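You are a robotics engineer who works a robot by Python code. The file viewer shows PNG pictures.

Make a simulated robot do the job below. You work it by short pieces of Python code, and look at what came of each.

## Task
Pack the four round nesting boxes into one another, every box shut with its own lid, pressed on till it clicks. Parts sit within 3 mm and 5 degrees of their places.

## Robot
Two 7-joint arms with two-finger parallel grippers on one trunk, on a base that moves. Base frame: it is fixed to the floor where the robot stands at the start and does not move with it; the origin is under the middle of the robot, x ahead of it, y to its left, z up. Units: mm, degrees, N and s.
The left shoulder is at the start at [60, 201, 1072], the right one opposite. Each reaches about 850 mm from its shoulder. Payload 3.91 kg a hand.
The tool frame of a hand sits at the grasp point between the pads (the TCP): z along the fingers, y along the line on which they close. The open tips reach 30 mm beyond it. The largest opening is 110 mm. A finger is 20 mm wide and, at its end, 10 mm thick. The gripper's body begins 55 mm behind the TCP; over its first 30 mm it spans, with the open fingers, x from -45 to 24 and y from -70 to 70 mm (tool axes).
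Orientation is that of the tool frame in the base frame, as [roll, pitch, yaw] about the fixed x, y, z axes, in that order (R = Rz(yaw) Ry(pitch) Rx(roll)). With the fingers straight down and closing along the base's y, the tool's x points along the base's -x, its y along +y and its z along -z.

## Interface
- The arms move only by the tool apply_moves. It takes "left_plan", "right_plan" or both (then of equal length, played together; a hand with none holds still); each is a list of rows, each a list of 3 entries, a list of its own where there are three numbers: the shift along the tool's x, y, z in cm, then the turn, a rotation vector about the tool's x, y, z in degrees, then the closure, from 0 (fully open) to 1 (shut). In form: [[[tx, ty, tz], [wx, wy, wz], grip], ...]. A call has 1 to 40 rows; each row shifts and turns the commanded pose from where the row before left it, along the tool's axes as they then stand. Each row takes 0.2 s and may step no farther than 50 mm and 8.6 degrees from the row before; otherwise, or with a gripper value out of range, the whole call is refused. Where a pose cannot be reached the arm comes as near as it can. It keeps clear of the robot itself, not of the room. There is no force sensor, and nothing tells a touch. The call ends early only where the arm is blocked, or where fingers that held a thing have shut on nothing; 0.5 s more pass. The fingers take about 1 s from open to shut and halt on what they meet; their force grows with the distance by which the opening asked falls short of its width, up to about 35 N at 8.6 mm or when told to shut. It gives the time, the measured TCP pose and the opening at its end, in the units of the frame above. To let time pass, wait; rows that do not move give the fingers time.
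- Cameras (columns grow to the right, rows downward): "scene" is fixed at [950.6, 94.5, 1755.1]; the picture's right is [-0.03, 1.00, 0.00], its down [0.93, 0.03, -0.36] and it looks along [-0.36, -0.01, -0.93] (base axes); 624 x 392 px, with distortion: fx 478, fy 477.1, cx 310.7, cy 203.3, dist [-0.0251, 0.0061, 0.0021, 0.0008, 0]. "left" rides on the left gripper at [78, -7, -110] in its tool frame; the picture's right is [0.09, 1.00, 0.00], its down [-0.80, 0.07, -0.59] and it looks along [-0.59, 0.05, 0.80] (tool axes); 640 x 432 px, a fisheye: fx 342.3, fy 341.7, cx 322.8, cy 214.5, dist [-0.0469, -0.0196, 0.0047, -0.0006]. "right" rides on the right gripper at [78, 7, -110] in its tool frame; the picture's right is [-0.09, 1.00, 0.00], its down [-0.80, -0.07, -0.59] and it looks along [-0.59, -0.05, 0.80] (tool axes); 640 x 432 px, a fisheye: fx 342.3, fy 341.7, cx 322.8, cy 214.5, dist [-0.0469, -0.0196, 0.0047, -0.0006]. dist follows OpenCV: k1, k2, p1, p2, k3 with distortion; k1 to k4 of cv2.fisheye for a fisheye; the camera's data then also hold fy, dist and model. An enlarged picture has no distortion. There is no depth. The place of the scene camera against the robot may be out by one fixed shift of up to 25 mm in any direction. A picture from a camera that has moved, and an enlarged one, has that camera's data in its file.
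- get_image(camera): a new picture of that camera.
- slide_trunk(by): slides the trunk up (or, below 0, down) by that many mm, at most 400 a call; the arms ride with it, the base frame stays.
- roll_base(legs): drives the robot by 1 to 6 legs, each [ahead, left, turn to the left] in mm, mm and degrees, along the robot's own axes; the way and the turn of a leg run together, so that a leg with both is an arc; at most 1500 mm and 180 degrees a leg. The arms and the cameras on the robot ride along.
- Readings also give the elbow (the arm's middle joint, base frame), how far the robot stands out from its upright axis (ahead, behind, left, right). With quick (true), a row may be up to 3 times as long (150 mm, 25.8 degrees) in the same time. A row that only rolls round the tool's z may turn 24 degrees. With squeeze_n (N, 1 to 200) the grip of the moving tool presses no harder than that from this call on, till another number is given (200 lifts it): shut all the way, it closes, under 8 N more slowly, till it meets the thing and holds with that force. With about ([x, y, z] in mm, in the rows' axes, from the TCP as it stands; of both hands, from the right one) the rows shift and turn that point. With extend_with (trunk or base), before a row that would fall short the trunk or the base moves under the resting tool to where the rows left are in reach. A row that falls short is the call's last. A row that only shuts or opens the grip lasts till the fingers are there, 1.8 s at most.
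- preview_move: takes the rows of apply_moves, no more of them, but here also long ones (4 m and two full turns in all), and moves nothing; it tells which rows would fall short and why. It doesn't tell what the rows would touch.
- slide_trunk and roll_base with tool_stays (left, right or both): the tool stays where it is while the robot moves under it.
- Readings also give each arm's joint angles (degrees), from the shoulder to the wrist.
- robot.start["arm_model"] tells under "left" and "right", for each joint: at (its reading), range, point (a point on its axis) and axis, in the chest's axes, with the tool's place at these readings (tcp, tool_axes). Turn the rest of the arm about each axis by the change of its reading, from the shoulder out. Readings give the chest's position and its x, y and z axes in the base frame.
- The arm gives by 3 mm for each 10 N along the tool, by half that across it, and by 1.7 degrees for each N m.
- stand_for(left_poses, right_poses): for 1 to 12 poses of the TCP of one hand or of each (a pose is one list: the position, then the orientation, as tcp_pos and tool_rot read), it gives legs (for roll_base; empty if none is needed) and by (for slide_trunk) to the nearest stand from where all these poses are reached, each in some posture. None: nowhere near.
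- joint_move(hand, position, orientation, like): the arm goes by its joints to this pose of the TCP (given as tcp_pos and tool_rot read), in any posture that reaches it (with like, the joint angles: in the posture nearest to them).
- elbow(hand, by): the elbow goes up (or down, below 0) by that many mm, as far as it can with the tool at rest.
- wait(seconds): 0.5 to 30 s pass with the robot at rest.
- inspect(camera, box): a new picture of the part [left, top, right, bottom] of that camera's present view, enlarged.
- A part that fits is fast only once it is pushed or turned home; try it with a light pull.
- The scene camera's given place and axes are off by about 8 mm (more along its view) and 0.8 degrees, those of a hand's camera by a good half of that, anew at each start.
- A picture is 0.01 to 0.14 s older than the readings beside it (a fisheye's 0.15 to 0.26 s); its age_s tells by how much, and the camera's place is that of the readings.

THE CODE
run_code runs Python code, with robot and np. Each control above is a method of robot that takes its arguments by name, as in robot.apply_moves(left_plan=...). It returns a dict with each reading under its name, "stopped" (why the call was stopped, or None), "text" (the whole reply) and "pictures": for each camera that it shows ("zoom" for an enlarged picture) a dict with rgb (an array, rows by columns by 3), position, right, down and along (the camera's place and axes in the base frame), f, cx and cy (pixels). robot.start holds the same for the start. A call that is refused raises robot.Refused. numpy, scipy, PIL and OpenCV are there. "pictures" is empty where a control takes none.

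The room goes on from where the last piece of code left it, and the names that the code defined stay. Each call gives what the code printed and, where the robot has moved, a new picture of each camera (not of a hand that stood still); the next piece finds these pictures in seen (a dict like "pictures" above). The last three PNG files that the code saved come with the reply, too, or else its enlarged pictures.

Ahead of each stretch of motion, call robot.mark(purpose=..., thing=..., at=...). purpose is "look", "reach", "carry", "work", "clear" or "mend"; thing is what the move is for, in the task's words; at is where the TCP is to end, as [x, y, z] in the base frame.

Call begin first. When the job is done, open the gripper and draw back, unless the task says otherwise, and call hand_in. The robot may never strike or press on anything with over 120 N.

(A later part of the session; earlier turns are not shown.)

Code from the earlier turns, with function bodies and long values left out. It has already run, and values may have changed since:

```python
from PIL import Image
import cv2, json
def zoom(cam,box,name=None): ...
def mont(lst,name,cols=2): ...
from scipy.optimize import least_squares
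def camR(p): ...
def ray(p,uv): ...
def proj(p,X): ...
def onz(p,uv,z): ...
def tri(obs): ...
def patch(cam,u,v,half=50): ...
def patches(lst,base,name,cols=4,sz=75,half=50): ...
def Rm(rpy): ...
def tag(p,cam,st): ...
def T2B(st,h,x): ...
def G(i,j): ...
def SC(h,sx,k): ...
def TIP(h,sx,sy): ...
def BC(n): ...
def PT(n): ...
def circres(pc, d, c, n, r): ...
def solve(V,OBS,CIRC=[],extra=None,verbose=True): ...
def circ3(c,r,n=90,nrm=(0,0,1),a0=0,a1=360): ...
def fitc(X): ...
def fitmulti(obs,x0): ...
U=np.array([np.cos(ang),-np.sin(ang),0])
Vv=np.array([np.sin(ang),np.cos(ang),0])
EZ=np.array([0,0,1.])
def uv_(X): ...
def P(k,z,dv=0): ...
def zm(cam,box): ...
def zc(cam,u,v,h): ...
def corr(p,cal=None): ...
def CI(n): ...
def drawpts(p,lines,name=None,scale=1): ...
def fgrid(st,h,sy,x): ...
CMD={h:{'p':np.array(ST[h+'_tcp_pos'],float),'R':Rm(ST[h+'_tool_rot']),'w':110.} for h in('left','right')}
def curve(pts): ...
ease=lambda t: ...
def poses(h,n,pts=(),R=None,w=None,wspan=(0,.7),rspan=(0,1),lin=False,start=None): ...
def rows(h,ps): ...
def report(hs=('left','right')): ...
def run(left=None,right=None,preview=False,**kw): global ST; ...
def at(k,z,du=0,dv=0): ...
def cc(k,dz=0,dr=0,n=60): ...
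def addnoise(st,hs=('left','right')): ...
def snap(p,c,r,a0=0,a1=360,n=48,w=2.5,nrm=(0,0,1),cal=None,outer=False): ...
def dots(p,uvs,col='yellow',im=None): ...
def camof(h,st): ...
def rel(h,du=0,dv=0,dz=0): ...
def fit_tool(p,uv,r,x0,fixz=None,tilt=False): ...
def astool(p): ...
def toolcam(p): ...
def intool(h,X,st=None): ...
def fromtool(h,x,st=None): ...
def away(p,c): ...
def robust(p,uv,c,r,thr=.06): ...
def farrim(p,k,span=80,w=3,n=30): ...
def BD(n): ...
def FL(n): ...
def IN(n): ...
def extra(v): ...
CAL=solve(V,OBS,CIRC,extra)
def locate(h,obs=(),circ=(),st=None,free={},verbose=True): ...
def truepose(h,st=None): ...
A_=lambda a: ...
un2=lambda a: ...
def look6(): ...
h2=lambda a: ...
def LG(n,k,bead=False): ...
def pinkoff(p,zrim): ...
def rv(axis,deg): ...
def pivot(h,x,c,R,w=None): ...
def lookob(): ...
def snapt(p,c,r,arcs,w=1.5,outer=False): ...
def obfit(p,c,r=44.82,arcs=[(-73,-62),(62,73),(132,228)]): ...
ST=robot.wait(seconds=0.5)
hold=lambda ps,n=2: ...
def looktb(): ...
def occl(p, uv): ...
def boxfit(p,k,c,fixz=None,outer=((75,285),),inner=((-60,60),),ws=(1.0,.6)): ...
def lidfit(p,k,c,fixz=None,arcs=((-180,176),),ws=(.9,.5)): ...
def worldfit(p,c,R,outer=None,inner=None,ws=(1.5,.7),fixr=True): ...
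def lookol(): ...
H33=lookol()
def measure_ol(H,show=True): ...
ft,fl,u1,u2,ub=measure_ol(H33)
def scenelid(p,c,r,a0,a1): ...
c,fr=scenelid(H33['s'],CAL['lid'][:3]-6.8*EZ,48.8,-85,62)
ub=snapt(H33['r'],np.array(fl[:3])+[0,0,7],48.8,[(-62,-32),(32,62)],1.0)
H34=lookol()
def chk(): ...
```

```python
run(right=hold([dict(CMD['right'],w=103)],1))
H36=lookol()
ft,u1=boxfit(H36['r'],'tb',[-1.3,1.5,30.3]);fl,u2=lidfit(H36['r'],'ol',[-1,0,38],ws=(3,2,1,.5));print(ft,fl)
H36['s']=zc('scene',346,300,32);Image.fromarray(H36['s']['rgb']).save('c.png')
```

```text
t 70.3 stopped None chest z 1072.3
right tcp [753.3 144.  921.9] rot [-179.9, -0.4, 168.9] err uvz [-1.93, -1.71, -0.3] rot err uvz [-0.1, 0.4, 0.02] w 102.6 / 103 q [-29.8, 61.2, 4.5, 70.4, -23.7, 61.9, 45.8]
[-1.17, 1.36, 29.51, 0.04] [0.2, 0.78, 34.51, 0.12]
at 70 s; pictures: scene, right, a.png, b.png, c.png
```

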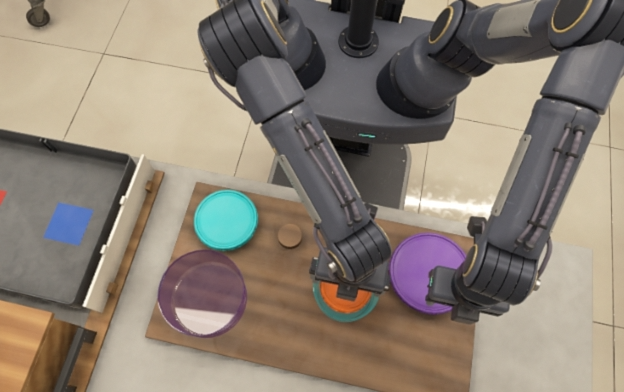

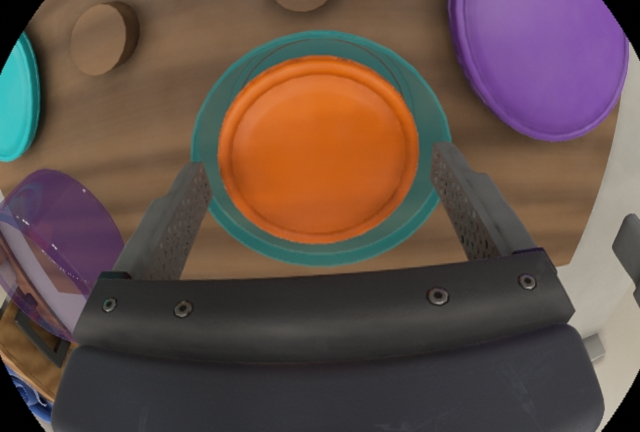

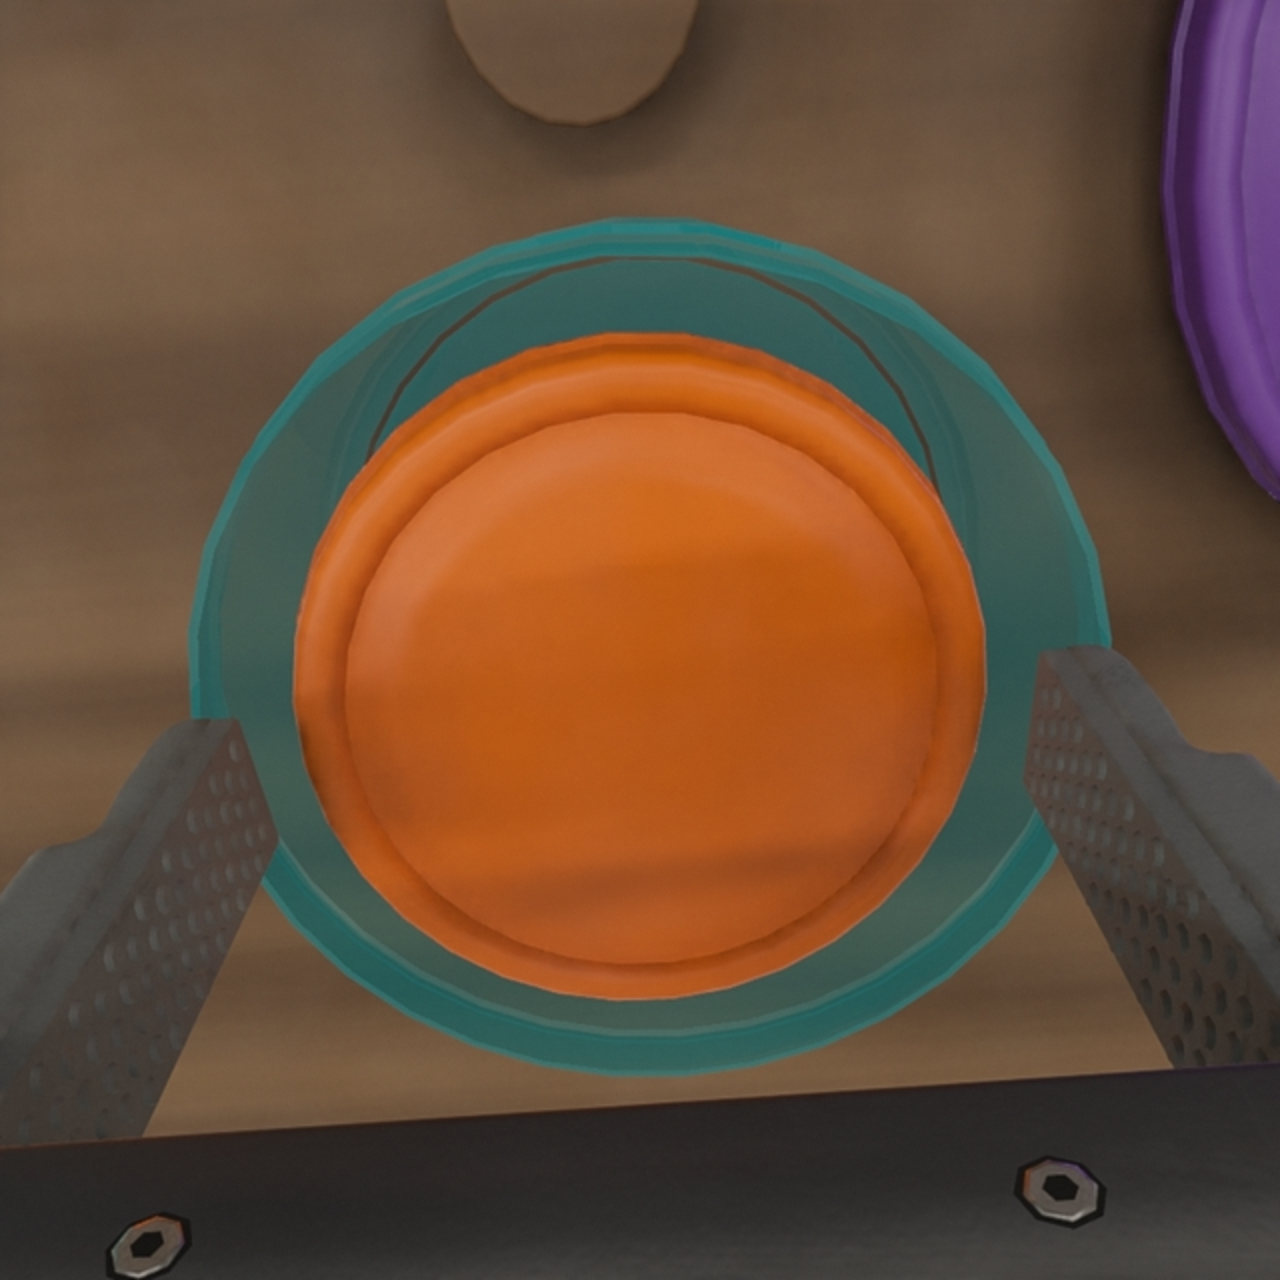

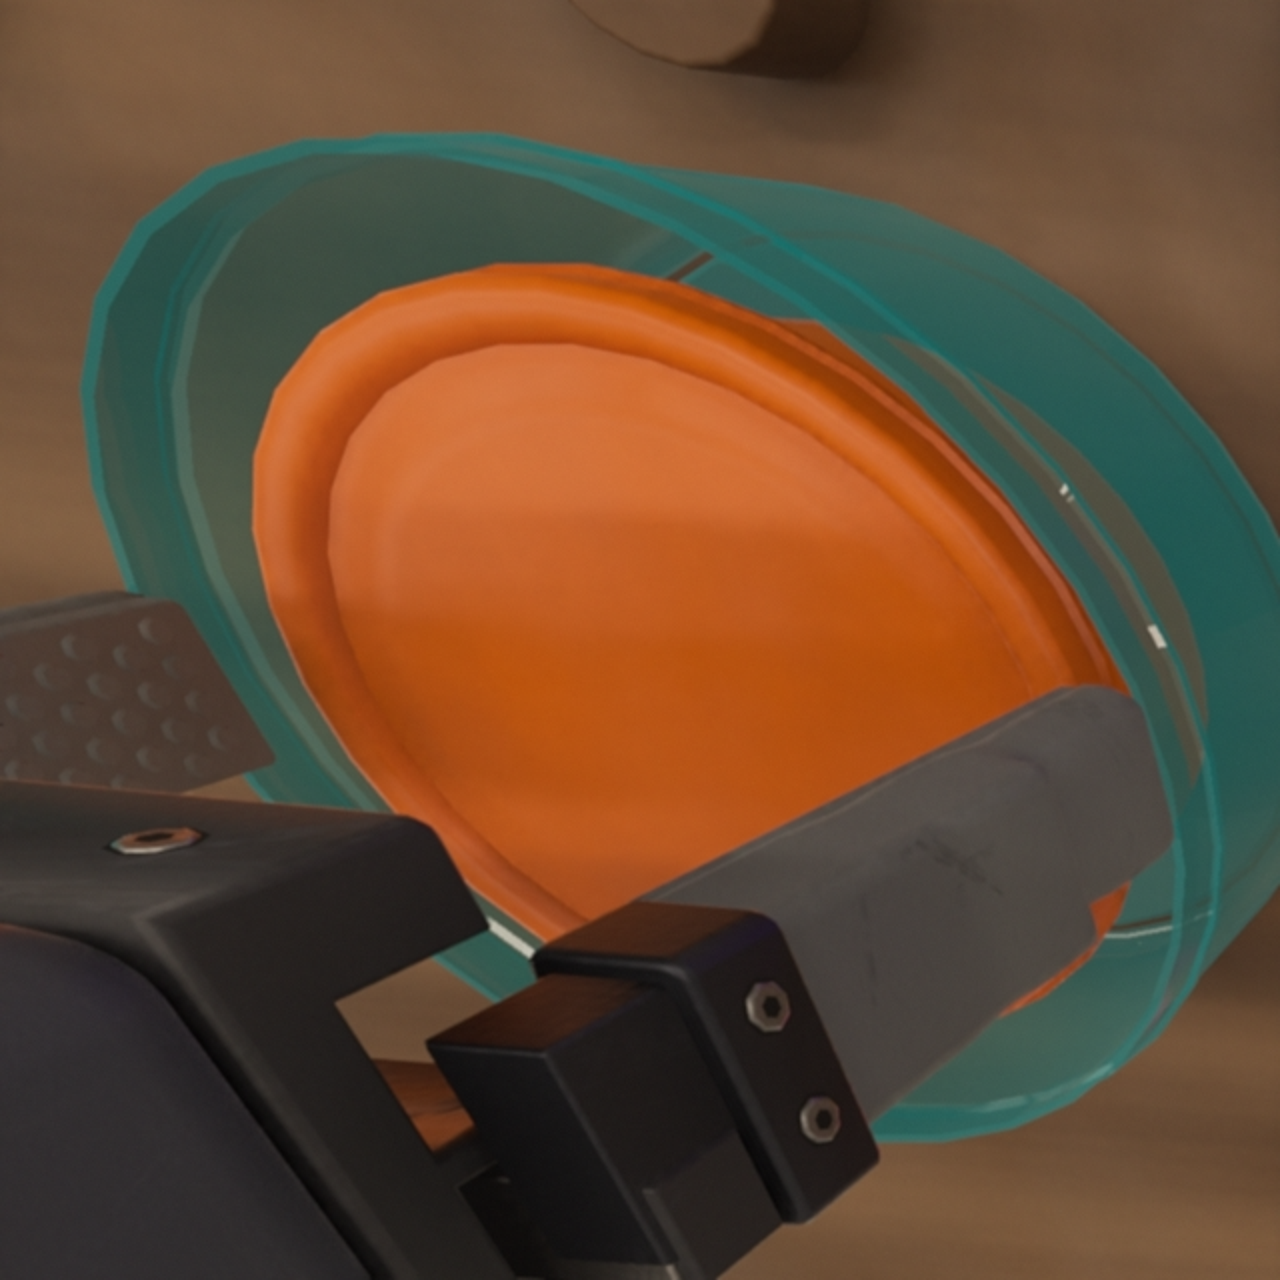

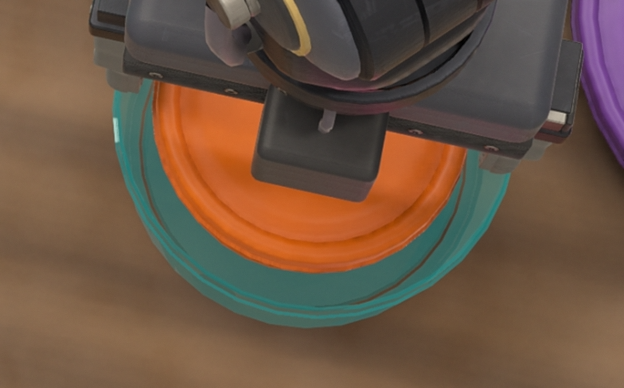

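```python
def stereo_ol(H,lpts,rpts=None):
    kl='n_left_%.1f'%ST['t'];CAL[kl]=np.zeros(6);l=H['l']
    ft,u1=boxfit(H['r'],'tb',intool('right',CAL['tb'][:3]),ws=(2,1,.6))
    uo=snapt(H['r'],ft[:3],CAL['tb'][3],((75,285),),.6);uo=uo[~occl(H['r'],uo)];ui=snapt(H['r'],ft[:3],CAL['tb'][3]-1.33,((-60,60),),.4)
    CAL['lid']=np.r_[CAL['ob'][:3]+5*EZ,0,0]
    cs=[(H['r'],uo,CI('tb'),.1),(H['r'],ui,IN('tb'),.1),(H['r'],h2(rpts),LG('lid','ol'),.05),
    (l,h2([(81,390),(95,300),(140,220),(215,168),(95,500),(930,1143),(1040,1113),(1185,865)]),CI('tb'),.04),
    (l,h2([(1172,865),(720,258),(1075,595),(93,390)]),IN('tb'),.04),(l,h2(lpts),LG('lid','ol'),.04)]
    locate('right',[],cs,free={'lid':[9,9,9,5,5],kl:[.8,.8,.8,.1,.1,.1]})
    print('lid-box uvz',np.round(uv_(CAL['lid'][:3]-CAL['ob'][:3]),2).tolist(),'low side toward uv (deg)',np.round(uv_(np.r_[CAL['lid'][3:],0]),2).tolist())
stereo_ol(H36,[(328,530),(368,394),(500,345),(600,347),(720,376),(900,506),(1010,655),(365,680),(500,860)],[(345,700),(420,512),(530,440),(645,412),(770,443),(870,520),(938,680),(880,850),(640,964),(430,875)])
```

```text
rms [0.4, 0.3, 0.5, 3.5, 1.4, 0.8, 2.9]
n_right_70.3 [0.16, -0.23, 0.15, -0.0, 0.0, 0.01, 0.33, 1.22, 0.05, -1.86, 3.65, -0.04, -0.76, 0.44, -0.09, -0.04, -0.05]
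lid-box uvz [[0.09, 1.26, 5.05]] low side toward uv (deg) [[-2.53, 3.23, 0.0]]
at 70 s; pictures: none, as the robot has not moved
```

```python
def lidstereo(views,k,x0,ws=(1.5,.8,.5),show=None):
    x=np.array(x0,float);R=CAL[k][3]
    nn=lambda x:np.array([np.radians(x[3]),np.radians(x[4]),1])/np.linalg.norm([np.radians(x[3]),np.radians(x[4]),1])
    for w in ws:
        D=[]
        for p,arcs in views:
            uv=np.concatenate([a for a in[snap(p,x[:3],R,a0-11,a1-11,max(3,int((a1-a0)/4)),w,nrm=nn(x)) for a0,a1 in arcs] if len(a)])
            if p['cam']!='scene': uv=uv[~occl(p,uv)]
            q=corr(p);D.append((q,ray(q,uv),uv,np.linalg.norm(q['position']-x[:3])*np.pi/180))
        s=least_squares(lambda x:np.concatenate([circres(q,d,x[:3],nn(x),R)*m for q,d,uv,m in D]),x,loss='cauchy',f_scale=.15);x=s.x
    if show: mont([dots(p,d[2]) for (p,a),d in zip(views,D)],show)
    return x,float(np.median(np.abs(s.fun)))
def lidrep(x,box):
    n=np.array([np.radians(x[3]),np.radians(x[4]),1])
    print('groove-rim uvz',np.round(uv_(x[:3]-box)[0],2).tolist(),'skirt foot',np.round(uv_(x[:3]-7.5*n-box)[0],2).tolist(),'low side (deg uv)',np.round(uv_(np.r_[x[3:],0])[0,:2],2).tolist())
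x,e=lidstereo([(H36['r'],[(-180,176)]),(H36['l'],[(110,340)])],'ol',CAL['lid'],show='a');print(e);lidrep(x,CAL['ob'][:3]);CAL['lid']=x
```

```text
0.06451532472132229
groove-rim uvz [0.03, 1.21, 4.55] skirt foot [0.37, 0.74, -2.95] low side (deg uv) [-2.58, 3.59]
at 70 s; pictures: a.png
```

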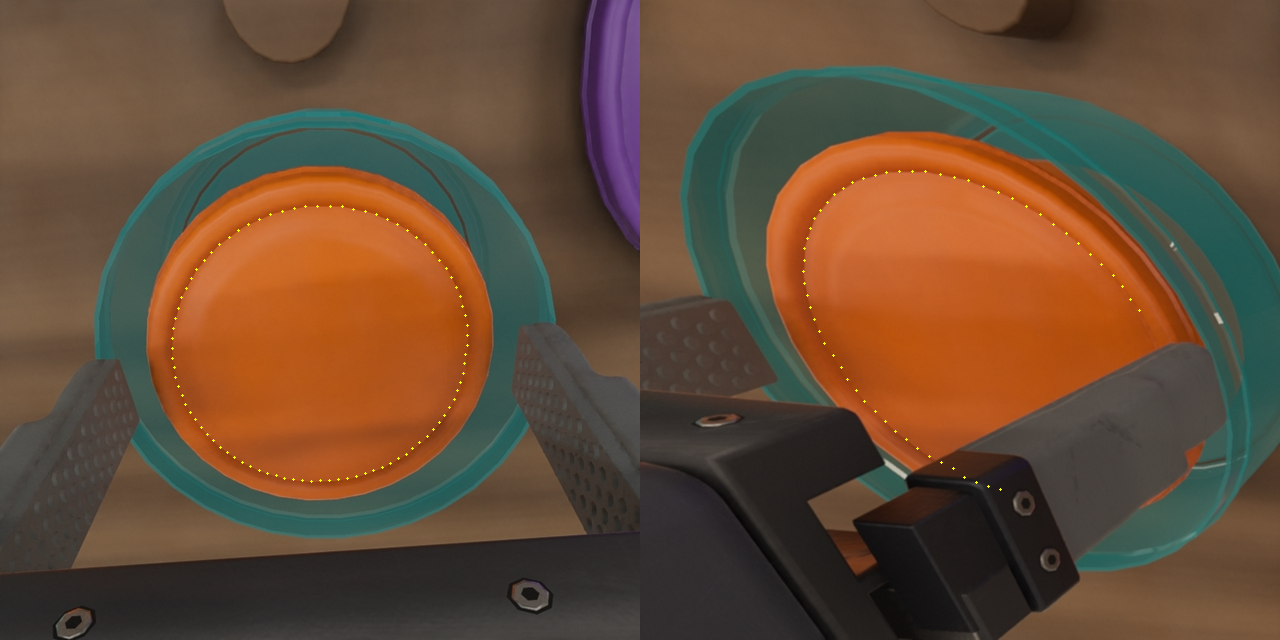

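```python
robot.mark(purpose='work',thing='press the orange lid on till it clicks',at=rel('right',1,-1,-9).tolist())
a=hold(poses('right',2,[rel('right',0,0,1.5)],w=14),3)
b=hold(poses('right',3,[rel('right',0,.5,-5.6)],start=a[-1]),1)
c=hold(poses('right',4,[rel('right',1.1,-1,-5.8),rel('right',1.3,-1.2,-10)],start=b[-1]),2)
run(right=a+b+c)
H37=lookol()
def relocate_r(H):
    kl='n_left_%.1f'%ST['t'];CAL[kl]=np.zeros(6);l=H['l']
    ft,u1=boxfit(H['r'],'tb',intool('right',CAL['tb'][:3]),ws=(2.5,1,.6));print(ft)
    uo=snapt(H['r'],ft[:3],CAL['tb'][3],((75,285),),.6);uo=uo[~occl(H['r'],uo)];ui=snapt(H['r'],ft[:3],CAL['tb'][3]-1.33,((-60,60),),.4)
    cs=[(H['r'],uo,CI('tb'),.1),(H['r'],ui,IN('tb'),.1),(l,h2([(81,390),(95,300),(140,220),(215,168),(95,500),(930,1143),(1040,1113),(1185,865)]),CI('tb'),.04),(l,h2([(1172,865),(720,258),(1075,595),(93,390)]),IN('tb'),.04)]
    locate('right',[],cs,free={kl:[.8,.8,.8,.1,.1,.1]})
relocate_r(H37);print(truepose('right'))
```

```text
t 77.5 stopped None chest z 1072.3
right tcp [754.5 143.6 913.9] rot [-179.8, -0.2, 169.0] err uvz [-1.97, -0.67, 1.7] rot err uvz [-0.2, 0.2, 0.12] w 13.6 / 14 q [-29.6, 61.9, 4.1, 70.5, -23.8, 61.0, 45.7]
[0.06, 2.78, 21.82, 0.04]
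rms [0.5, 0.3, 0.5, 1.2, 0.6]
n_right_77.5 [-0.17, -0.01, -0.45, 0.02, -0.02, -0.02, 0.04, -0.94, 0.18, -0.03, -0.05, -0.07]
([713.44, 286.51, 913.4], [-0.31, 0.12, 0.03])
at 78 s; pictures: scene, right, a.png, b.png
```

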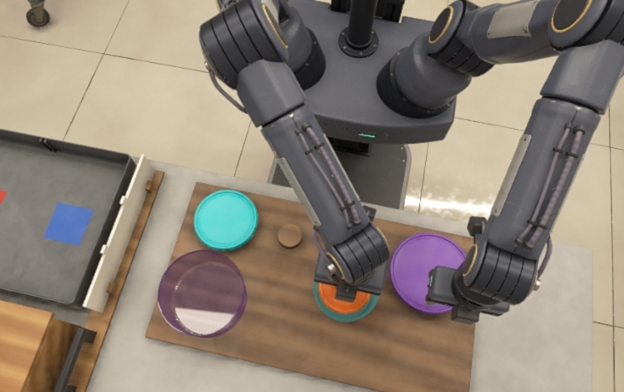

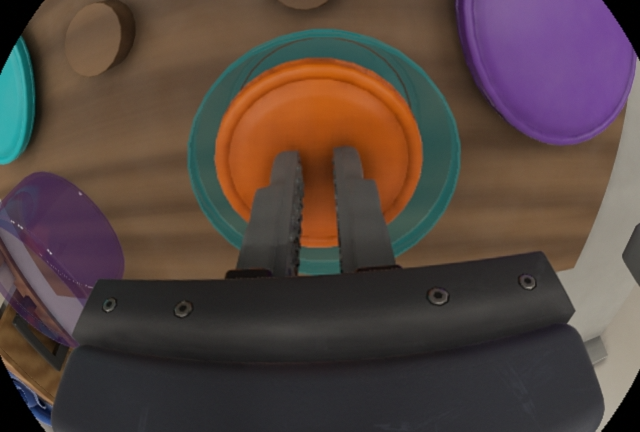

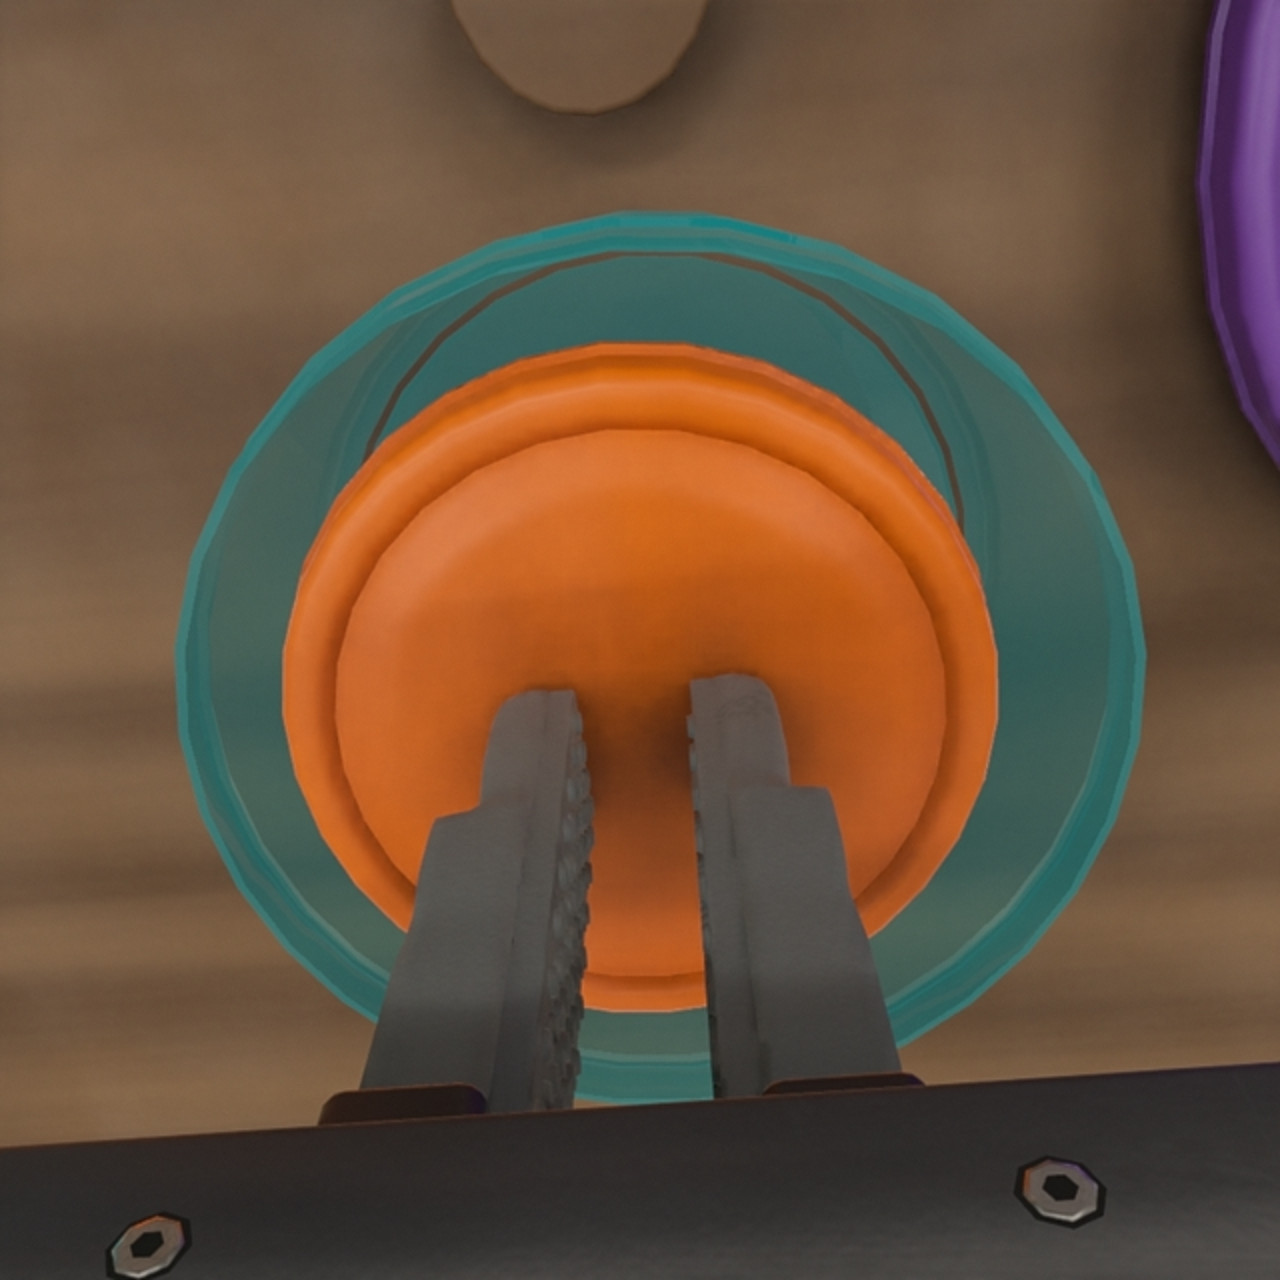

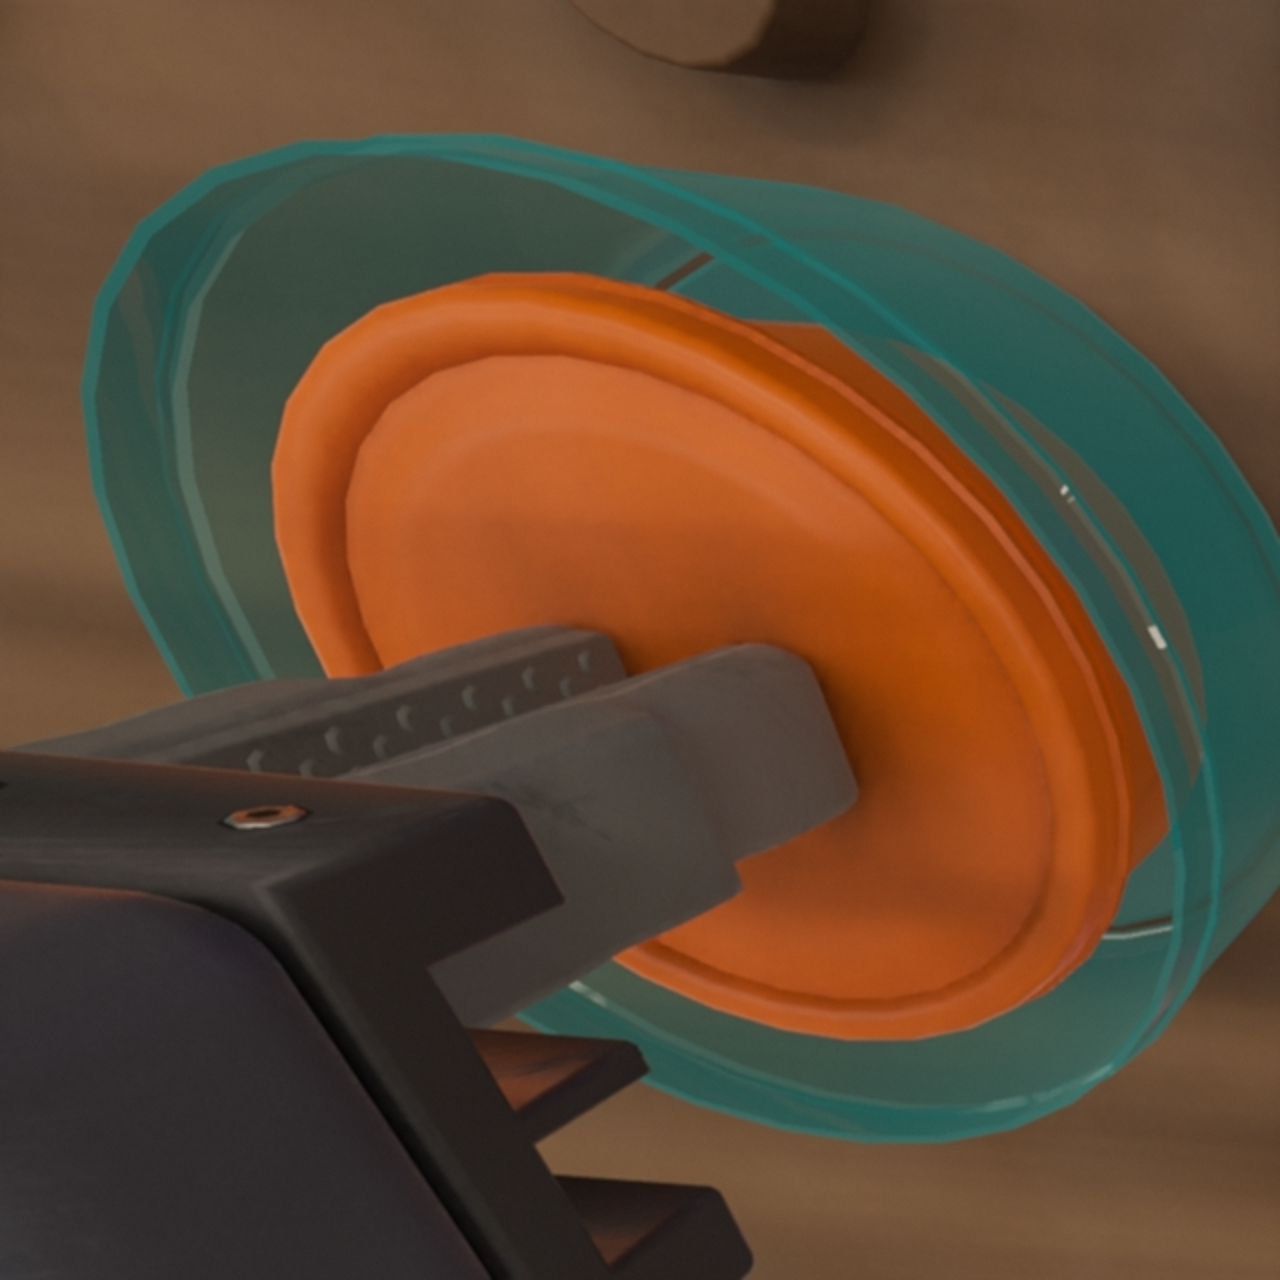

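```python
olv=lambda H:[(H['r'],[(-180,176)]),(H['l'],[(0,270)])]
x,e=lidstereo(olv(H37),'ol',np.r_[CAL['ob'][:3]+2.3*EZ+.5*U-.5*Vv,0,0]);print(e);lidrep(x,CAL['ob'][:3])
run(right=hold(poses('right',4,[rel('right',0,0,-14)]),1))
H38=lookol();relocate_r(H38);print(truepose('right'))
x,e=lidstereo(olv(H38),'ol',x-[0,0,1.5,0,0],show='a');print(e);lidrep(x,CAL['ob'][:3])
```

```text
0.09386056297683087
groove-rim uvz [1.33, -0.67, 1.98] skirt foot [1.26, -0.75, -5.52] low side (deg uv) [0.56, 0.6]
t 78.6 stopped None chest z 1071.9
right tcp [754.6 143.2 912.7] rot [180.0, 0.1, 169.0] err uvz [-1.8, -1.05, 14.5] rot err uvz [0.0, -0.1, 0.12] w 13.6 / 14 q [-29.5, 62.3, 4.0, 70.4, -23.8, 60.5, 45.6]
[2.04, 2.77, 19.34, 0.12]
rms [0.9, 1.2, 1.0, 1.2, 0.6]
n_right_78.6 [-0.03, 1.19, 1.23, -0.19, 0.01, 0.0, 0.01, 0.53, 0.83, 0.03, -0.07, -0.0]
([715.4, 286.26, 910.92], [0.04, 0.07, -0.0])
0.15298309099973026
groove-rim uvz [1.65, -0.06, 0.35] skirt foot [1.48, -0.14, -7.15] low side (deg uv) [1.31, 0.66]
at 79 s; pictures: scene, b.png, a.png
```

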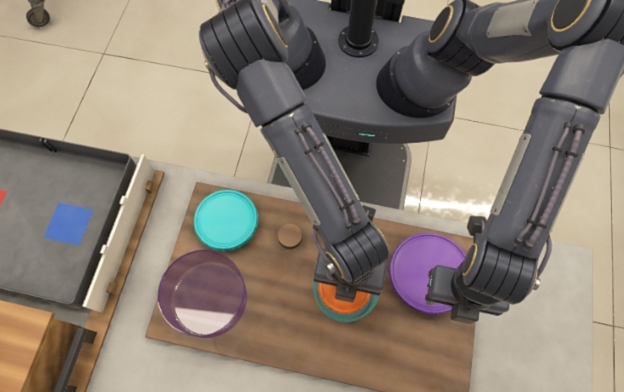

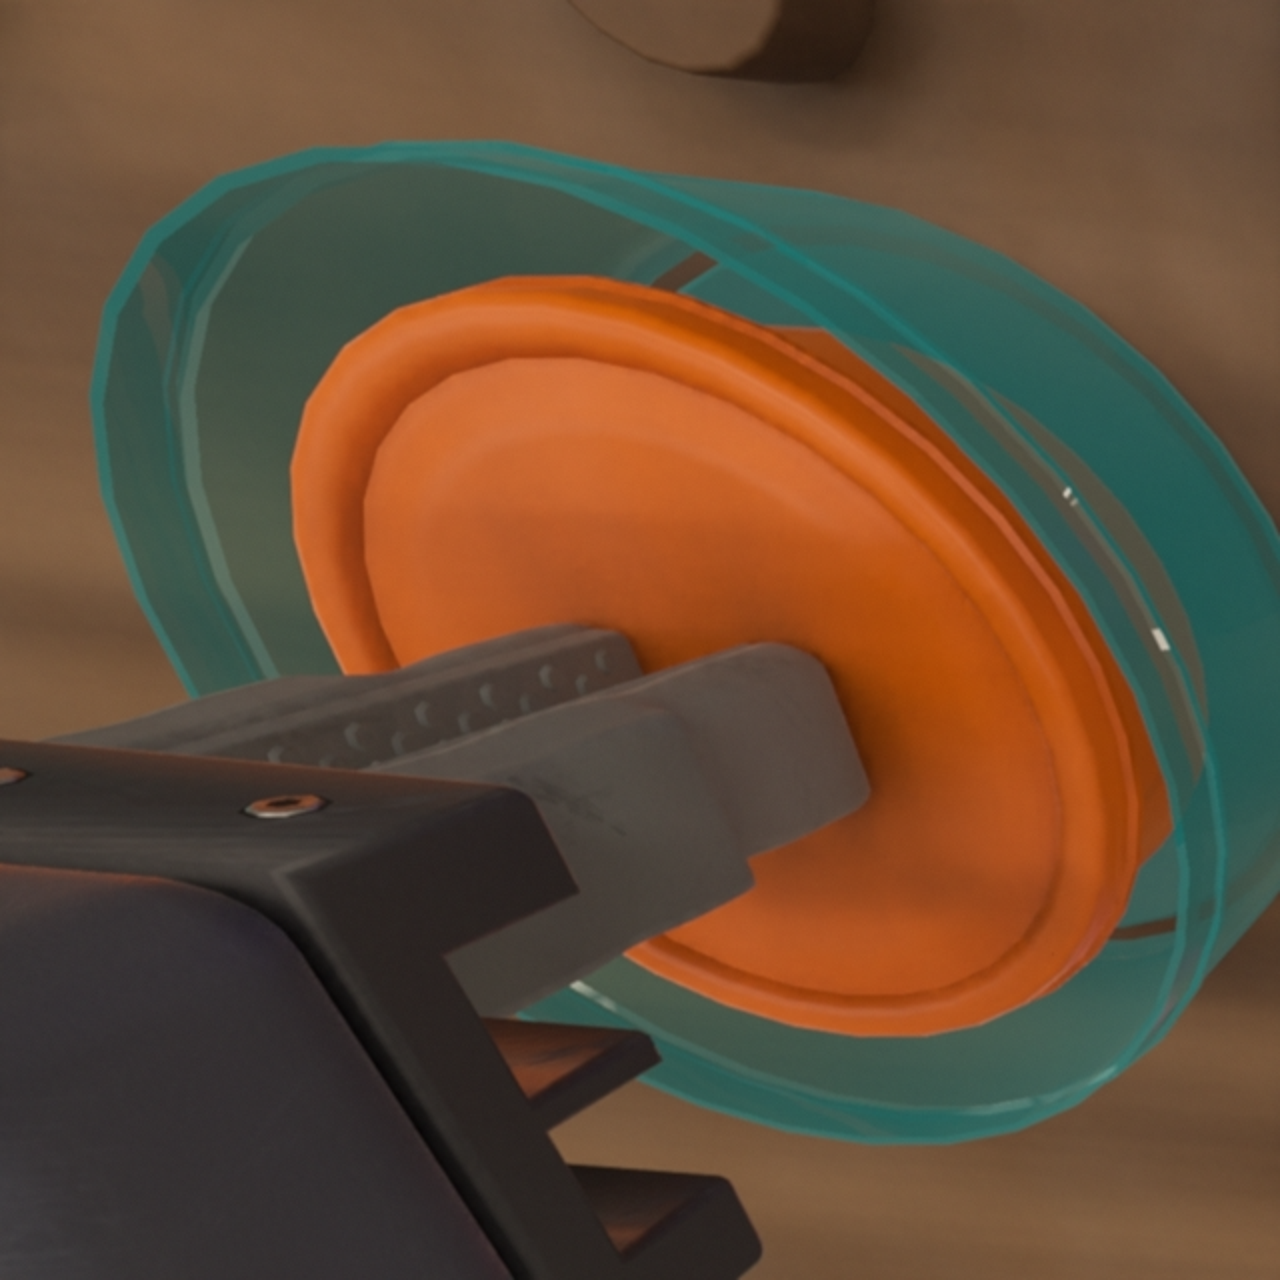

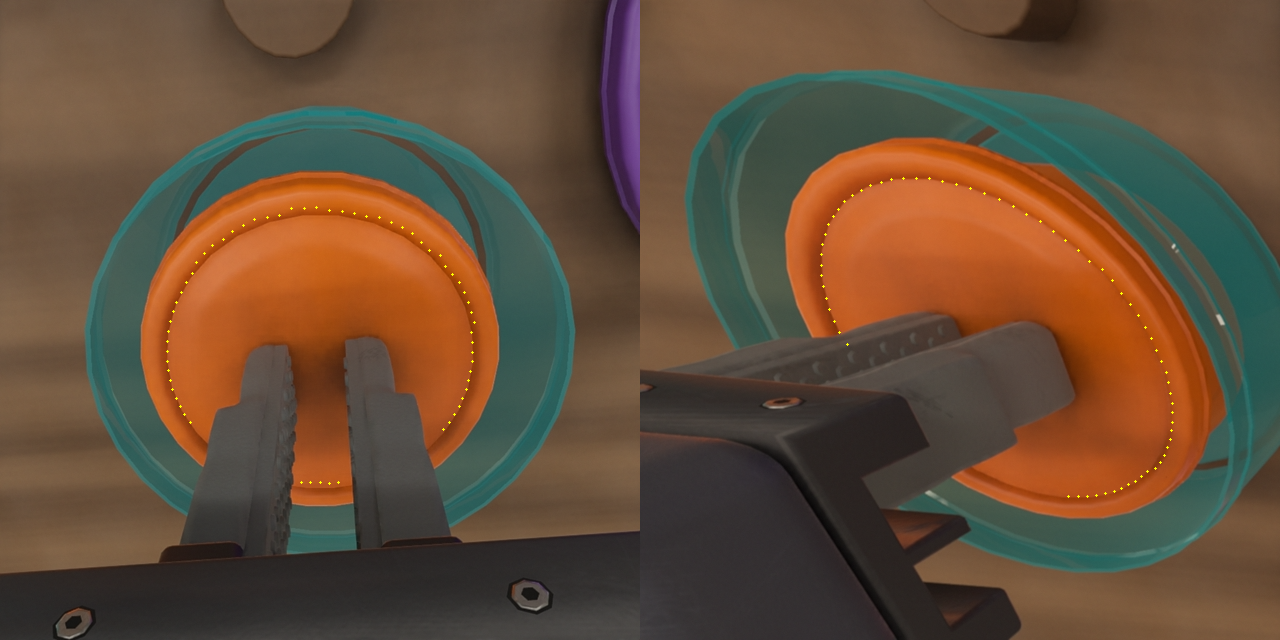

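```python
def boxlocate(p,k,free=None,ws=(3,1.5,.7),sig=.08,verbose=False,skip=None):
    # camera pose from the outline of box k: far half of the rim and the ledge beside it, then the rim's inner near edge
    h=p['cam'];kk='n_%s_%.1f'%(h,p['st']['t']);CAL[kk]=np.zeros(6);c=CAL[k][:3];R=CAL[k][3];a=away(p,c)
    for i,w in enumerate(ws+(.5,)):
        cs=[]
        def add(uv,f):
            if len(uv): uv=uv[~occl(p,uv)]
            if len(uv) and skip is not None: uv=uv[~skip(uv)]
            if len(uv): cs.append((p,uv,f,sig))
        add(snap(p,c,R,a-100,a+100,60,w),CI(k))
        if i<2:
            for s in(1,-1): add(snap(p,c-9.8*EZ,R+.54,a+s*118,a+s*135,5,w),BD(k))
        else: add(snap(p,c,R-1.33,a+115,a+245,36,w*.7),IN(k))
        pre=[ray(p,uv)@camR(p).T for _,uv,f,s in cs];sg=np.array([1,1,1,.1,.1,.1])
        def res(x):
            v=dict(CAL);v[kk]=x;q=corr(p,v);Rq=camR(q)
            return np.concatenate([x/sg*.7]+[circres(q,d@Rq,*f(v,p))/s for (_,uv,f,s),d in zip(cs,pre)])
        s=least_squares(res,CAL[kk],loss='cauchy',f_scale=1.5);CAL[kk]=s.x
    if verbose: print(kk,np.round(s.x,2).tolist(),round(float(np.median(np.abs(s.fun))),2))
    return np.concatenate([c[1] for c in cs])
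def other(p):
    # pixels covered by the other hand
    import itertools
    q=corr(p);m=np.zeros(p['rgb'].shape[:2],np.uint8)
    for h in('left','right'):
        if h==p['cam']: continue
        w=p['st'][h+'_grip_width']/2
        for bx in [([-11,11],[s*(w-1),s*(w+11)],[0,31]) for s in(1,-1)]+[([-14,14],[s*(w-1),s*(w+17)],[-75,1]) for s in(1,-1)]+[([-27,27],[-60,60],[-110,-54]),([-47,-24],[-18,18],[-95,-52])]:
            X=T2B(p['st'],h,list(itertools.product(*bx)));d=(X-q['position'])@q['along']
            if d.max()<5: continue
            X=X+np.outer(np.maximum(5-d,0),q['along'])
            cv2.fillConvexPoly(m,cv2.convexHull(np.clip(proj(q,X),-3e4,3e4).astype(np.int32)),1)
    m=cv2.dilate(m,np.ones((11,11),np.uint8))
    return lambda uv:m[np.round(uv[:,1]).astype(int),np.round(uv[:,0]).astype(int)]>0
def lidstereo(views,k,x0,ws=(2,1.2,.7,.5),show=None,tiltsig=None,extra=None):
    x=np.array(x0,float);R=CAL[k][3];sk=[other(p) for p in views]
    nn=lambda x:np.array([np.radians(x[3]),np.radians(x[4]),1])/np.linalg.norm([np.radians(x[3]),np.radians(x[4]),1])
    for w in ws:
        D=[]
        for p,o in zip(views,sk):
            uv=snap(p,x[:3],R,0,356,90,w,nrm=nn(x))
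            if p['cam']!='scene': uv=uv[~occl(p,uv)]
            uv=uv[~o(uv)];q=corr(p);D.append((q,ray(q,uv),uv,np.linalg.norm(q['position']-x[:3])*np.pi/180))
        s=least_squares(lambda x:np.concatenate([circres(q,d,x[:3],nn(x),R)*m for q,d,uv,m in D]),x,loss='cauchy',f_scale=.15);x=s.x
    if show: mont([dots(p,d[2],im=dots(p,e,'red')) for p,d,e in zip(views,D,extra or [[]]*9)],show)
    return x,round(float(np.median(np.abs(s.fun))),3)
def olstate(H,x0,show='a'):
    us=[boxlocate(H[c],'tb',skip=other(H[c]),verbose=True) for c in 'rl']
    x,e=lidstereo([H['r'],H['l']],'ol',x0,show=show,extra=us);print(e,end=' ');lidrep(x,CAL['tb'][:3]-11.9*EZ);return x
x37=olstate(H37,np.r_[CAL['ob'][:3]+2*EZ+1.3*U-.6*Vv,0,0]);x38=olstate(H38,x37-[0,0,1.2,0,0],'c')
run(right=hold(poses('right',3,[rel('right',0,0,12.8)]),2))
H39=lookol();x39=olstate(H39,x38);print(truepose('right'))
```

```text
n_right_77.5 [-0.29, -0.18, -0.4, 0.07, -0.06, -0.05] 0.34
n_left_77.5 [-0.09, -1.16, 0.11, -0.02, -0.05, -0.07] 0.24
0.095 groove-rim uvz [0.4, -2.49, 2.22] skirt foot [0.31, -2.58, -5.28] low side (deg uv) [0.74, 0.7]
n_right_78.6 [-0.34, -0.9, -0.77, 0.09, -0.07, -0.05] 0.35
n_left_78.6 [-0.19, 0.16, 0.25, 0.04, -0.03, -0.02] 0.18
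0.105 groove-rim uvz [0.16, -2.43, 0.8] skirt foot [0.07, -2.52, -6.7] low side (deg uv) [0.7, 0.66]
t 79.7 stopped None chest z 1071.9
right tcp [755.7 143.  913.9] rot [-179.9, 0.0, 168.9] err uvz [-0.68, -1.03, 2.9] rot err uvz [-0.1, -0.0, 0.02] w 13.6 / 14 q [-29.7, 61.9, 3.9, 70.7, -23.7, 60.6, 45.8]
n_right_79.7 [1.14, 0.01, 1.44, 0.0, -0.07, -0.03] 0.3
n_left_79.7 [-0.41, 0.04, 0.65, -0.0, -0.0, 0.01] 0.24
0.098 groove-rim uvz [0.45, -2.18, 1.09] skirt foot [0.37, -2.26, -6.41] low side (deg uv) [0.59, 0.63]
([713.44, 286.75, 912.16], [-0.17, -0.02, -0.05])
at 80 s; pictures: scene, c.png, b.png, a.png
```

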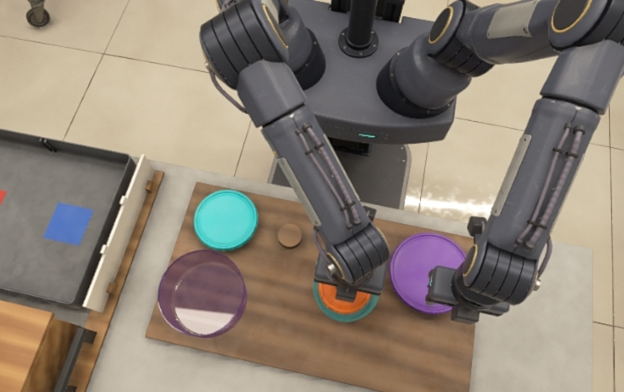

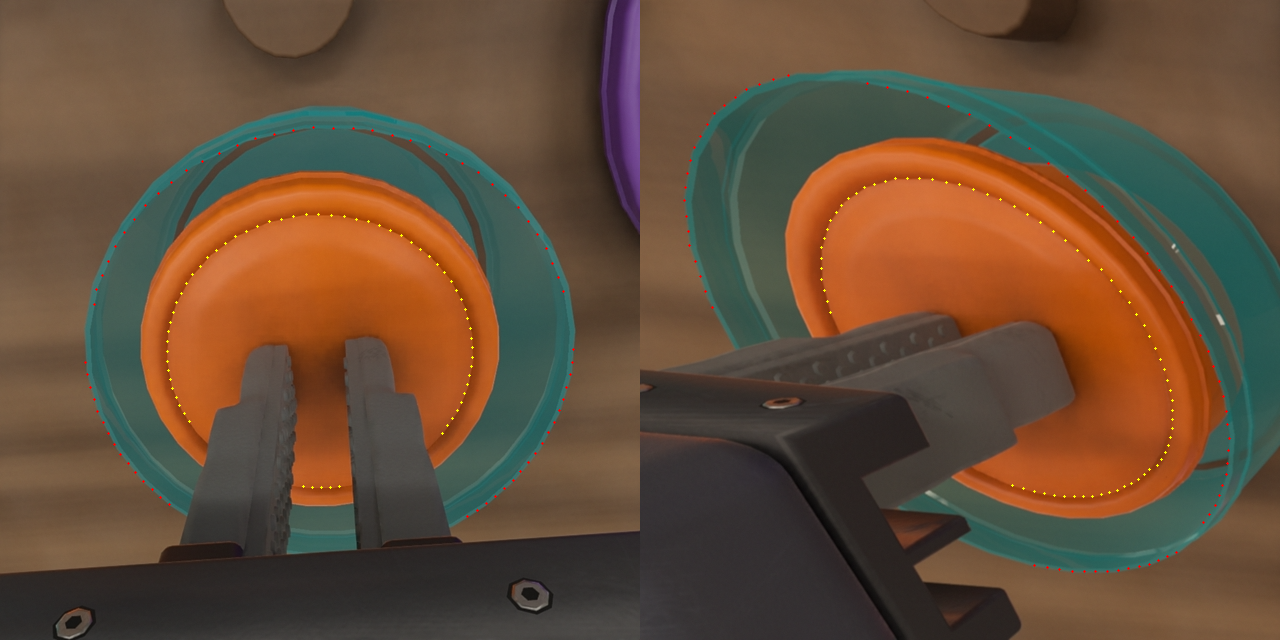

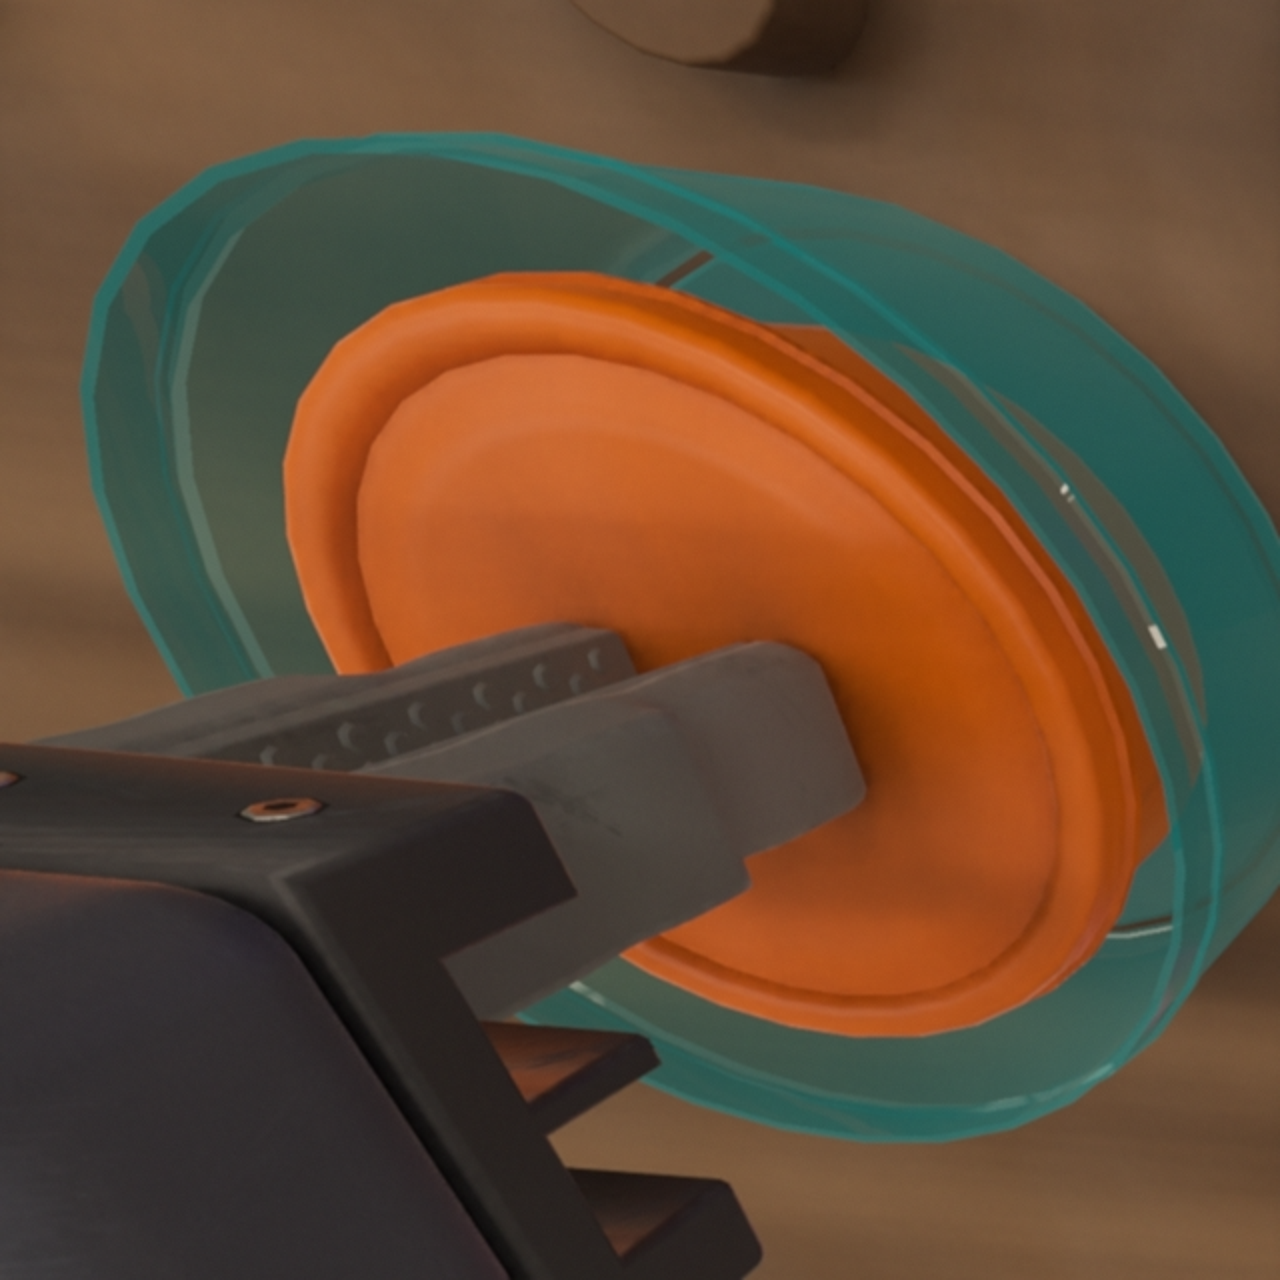

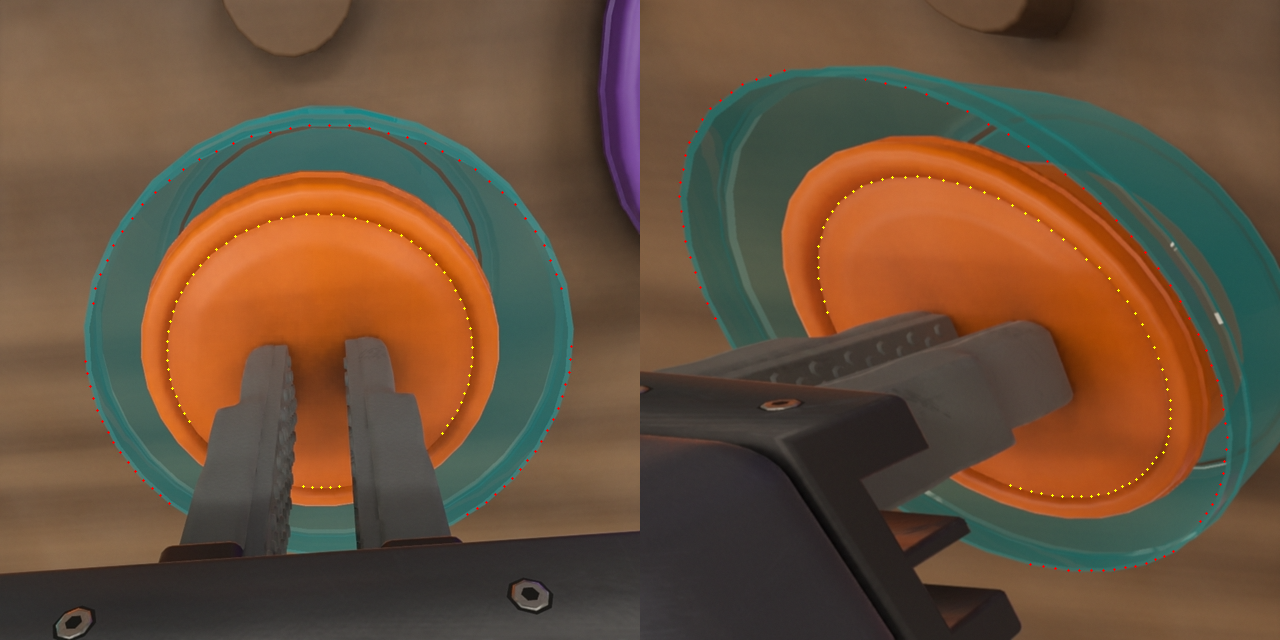

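```python
robot.mark(purpose='work',thing='slide the shut orange box to the centre of the teal box',at=rel('right',0,2.3,0).tolist())
run(right=hold(poses('right',2,[rel('right',0,2.4,0)]),3))
H40=lookol();x40=olstate(H40,x39+np.r_[1.8*Vv,0,0]);print(truepose('right'),uv_(CAL['tb'][:3]))
Image.fromarray(H40['l']['rgb']).save('b.png')
```

```text
t 80.8 stopped None chest z 1072.1
right tcp [755.2 146.  912.9] rot [-179.8, 0.0, 168.7] err uvz [-1.75, -0.58, 1.9] rot err uvz [-0.2, 0.0, -0.18] w 13.6 / 14 q [-29.9, 62.2, 3.9, 70.3, -23.7, 60.8, 45.9]
n_right_80.8 [-0.13, -0.05, 0.01, 0.03, -0.08, -0.06] 0.36
n_left_80.8 [-0.63, 0.07, 0.31, 0.02, 0.01, 0.01] 0.18
0.112 groove-rim uvz [0.11, -0.18, 0.99] skirt foot [0.02, -0.28, -6.51] low side (deg uv) [0.63, 0.82]
([713.06, 288.74, 912.12], [-0.15, -0.05, -0.15]) [[713.3 289.  891.5]]
at 81 s; pictures: scene, a.png, b.png
```

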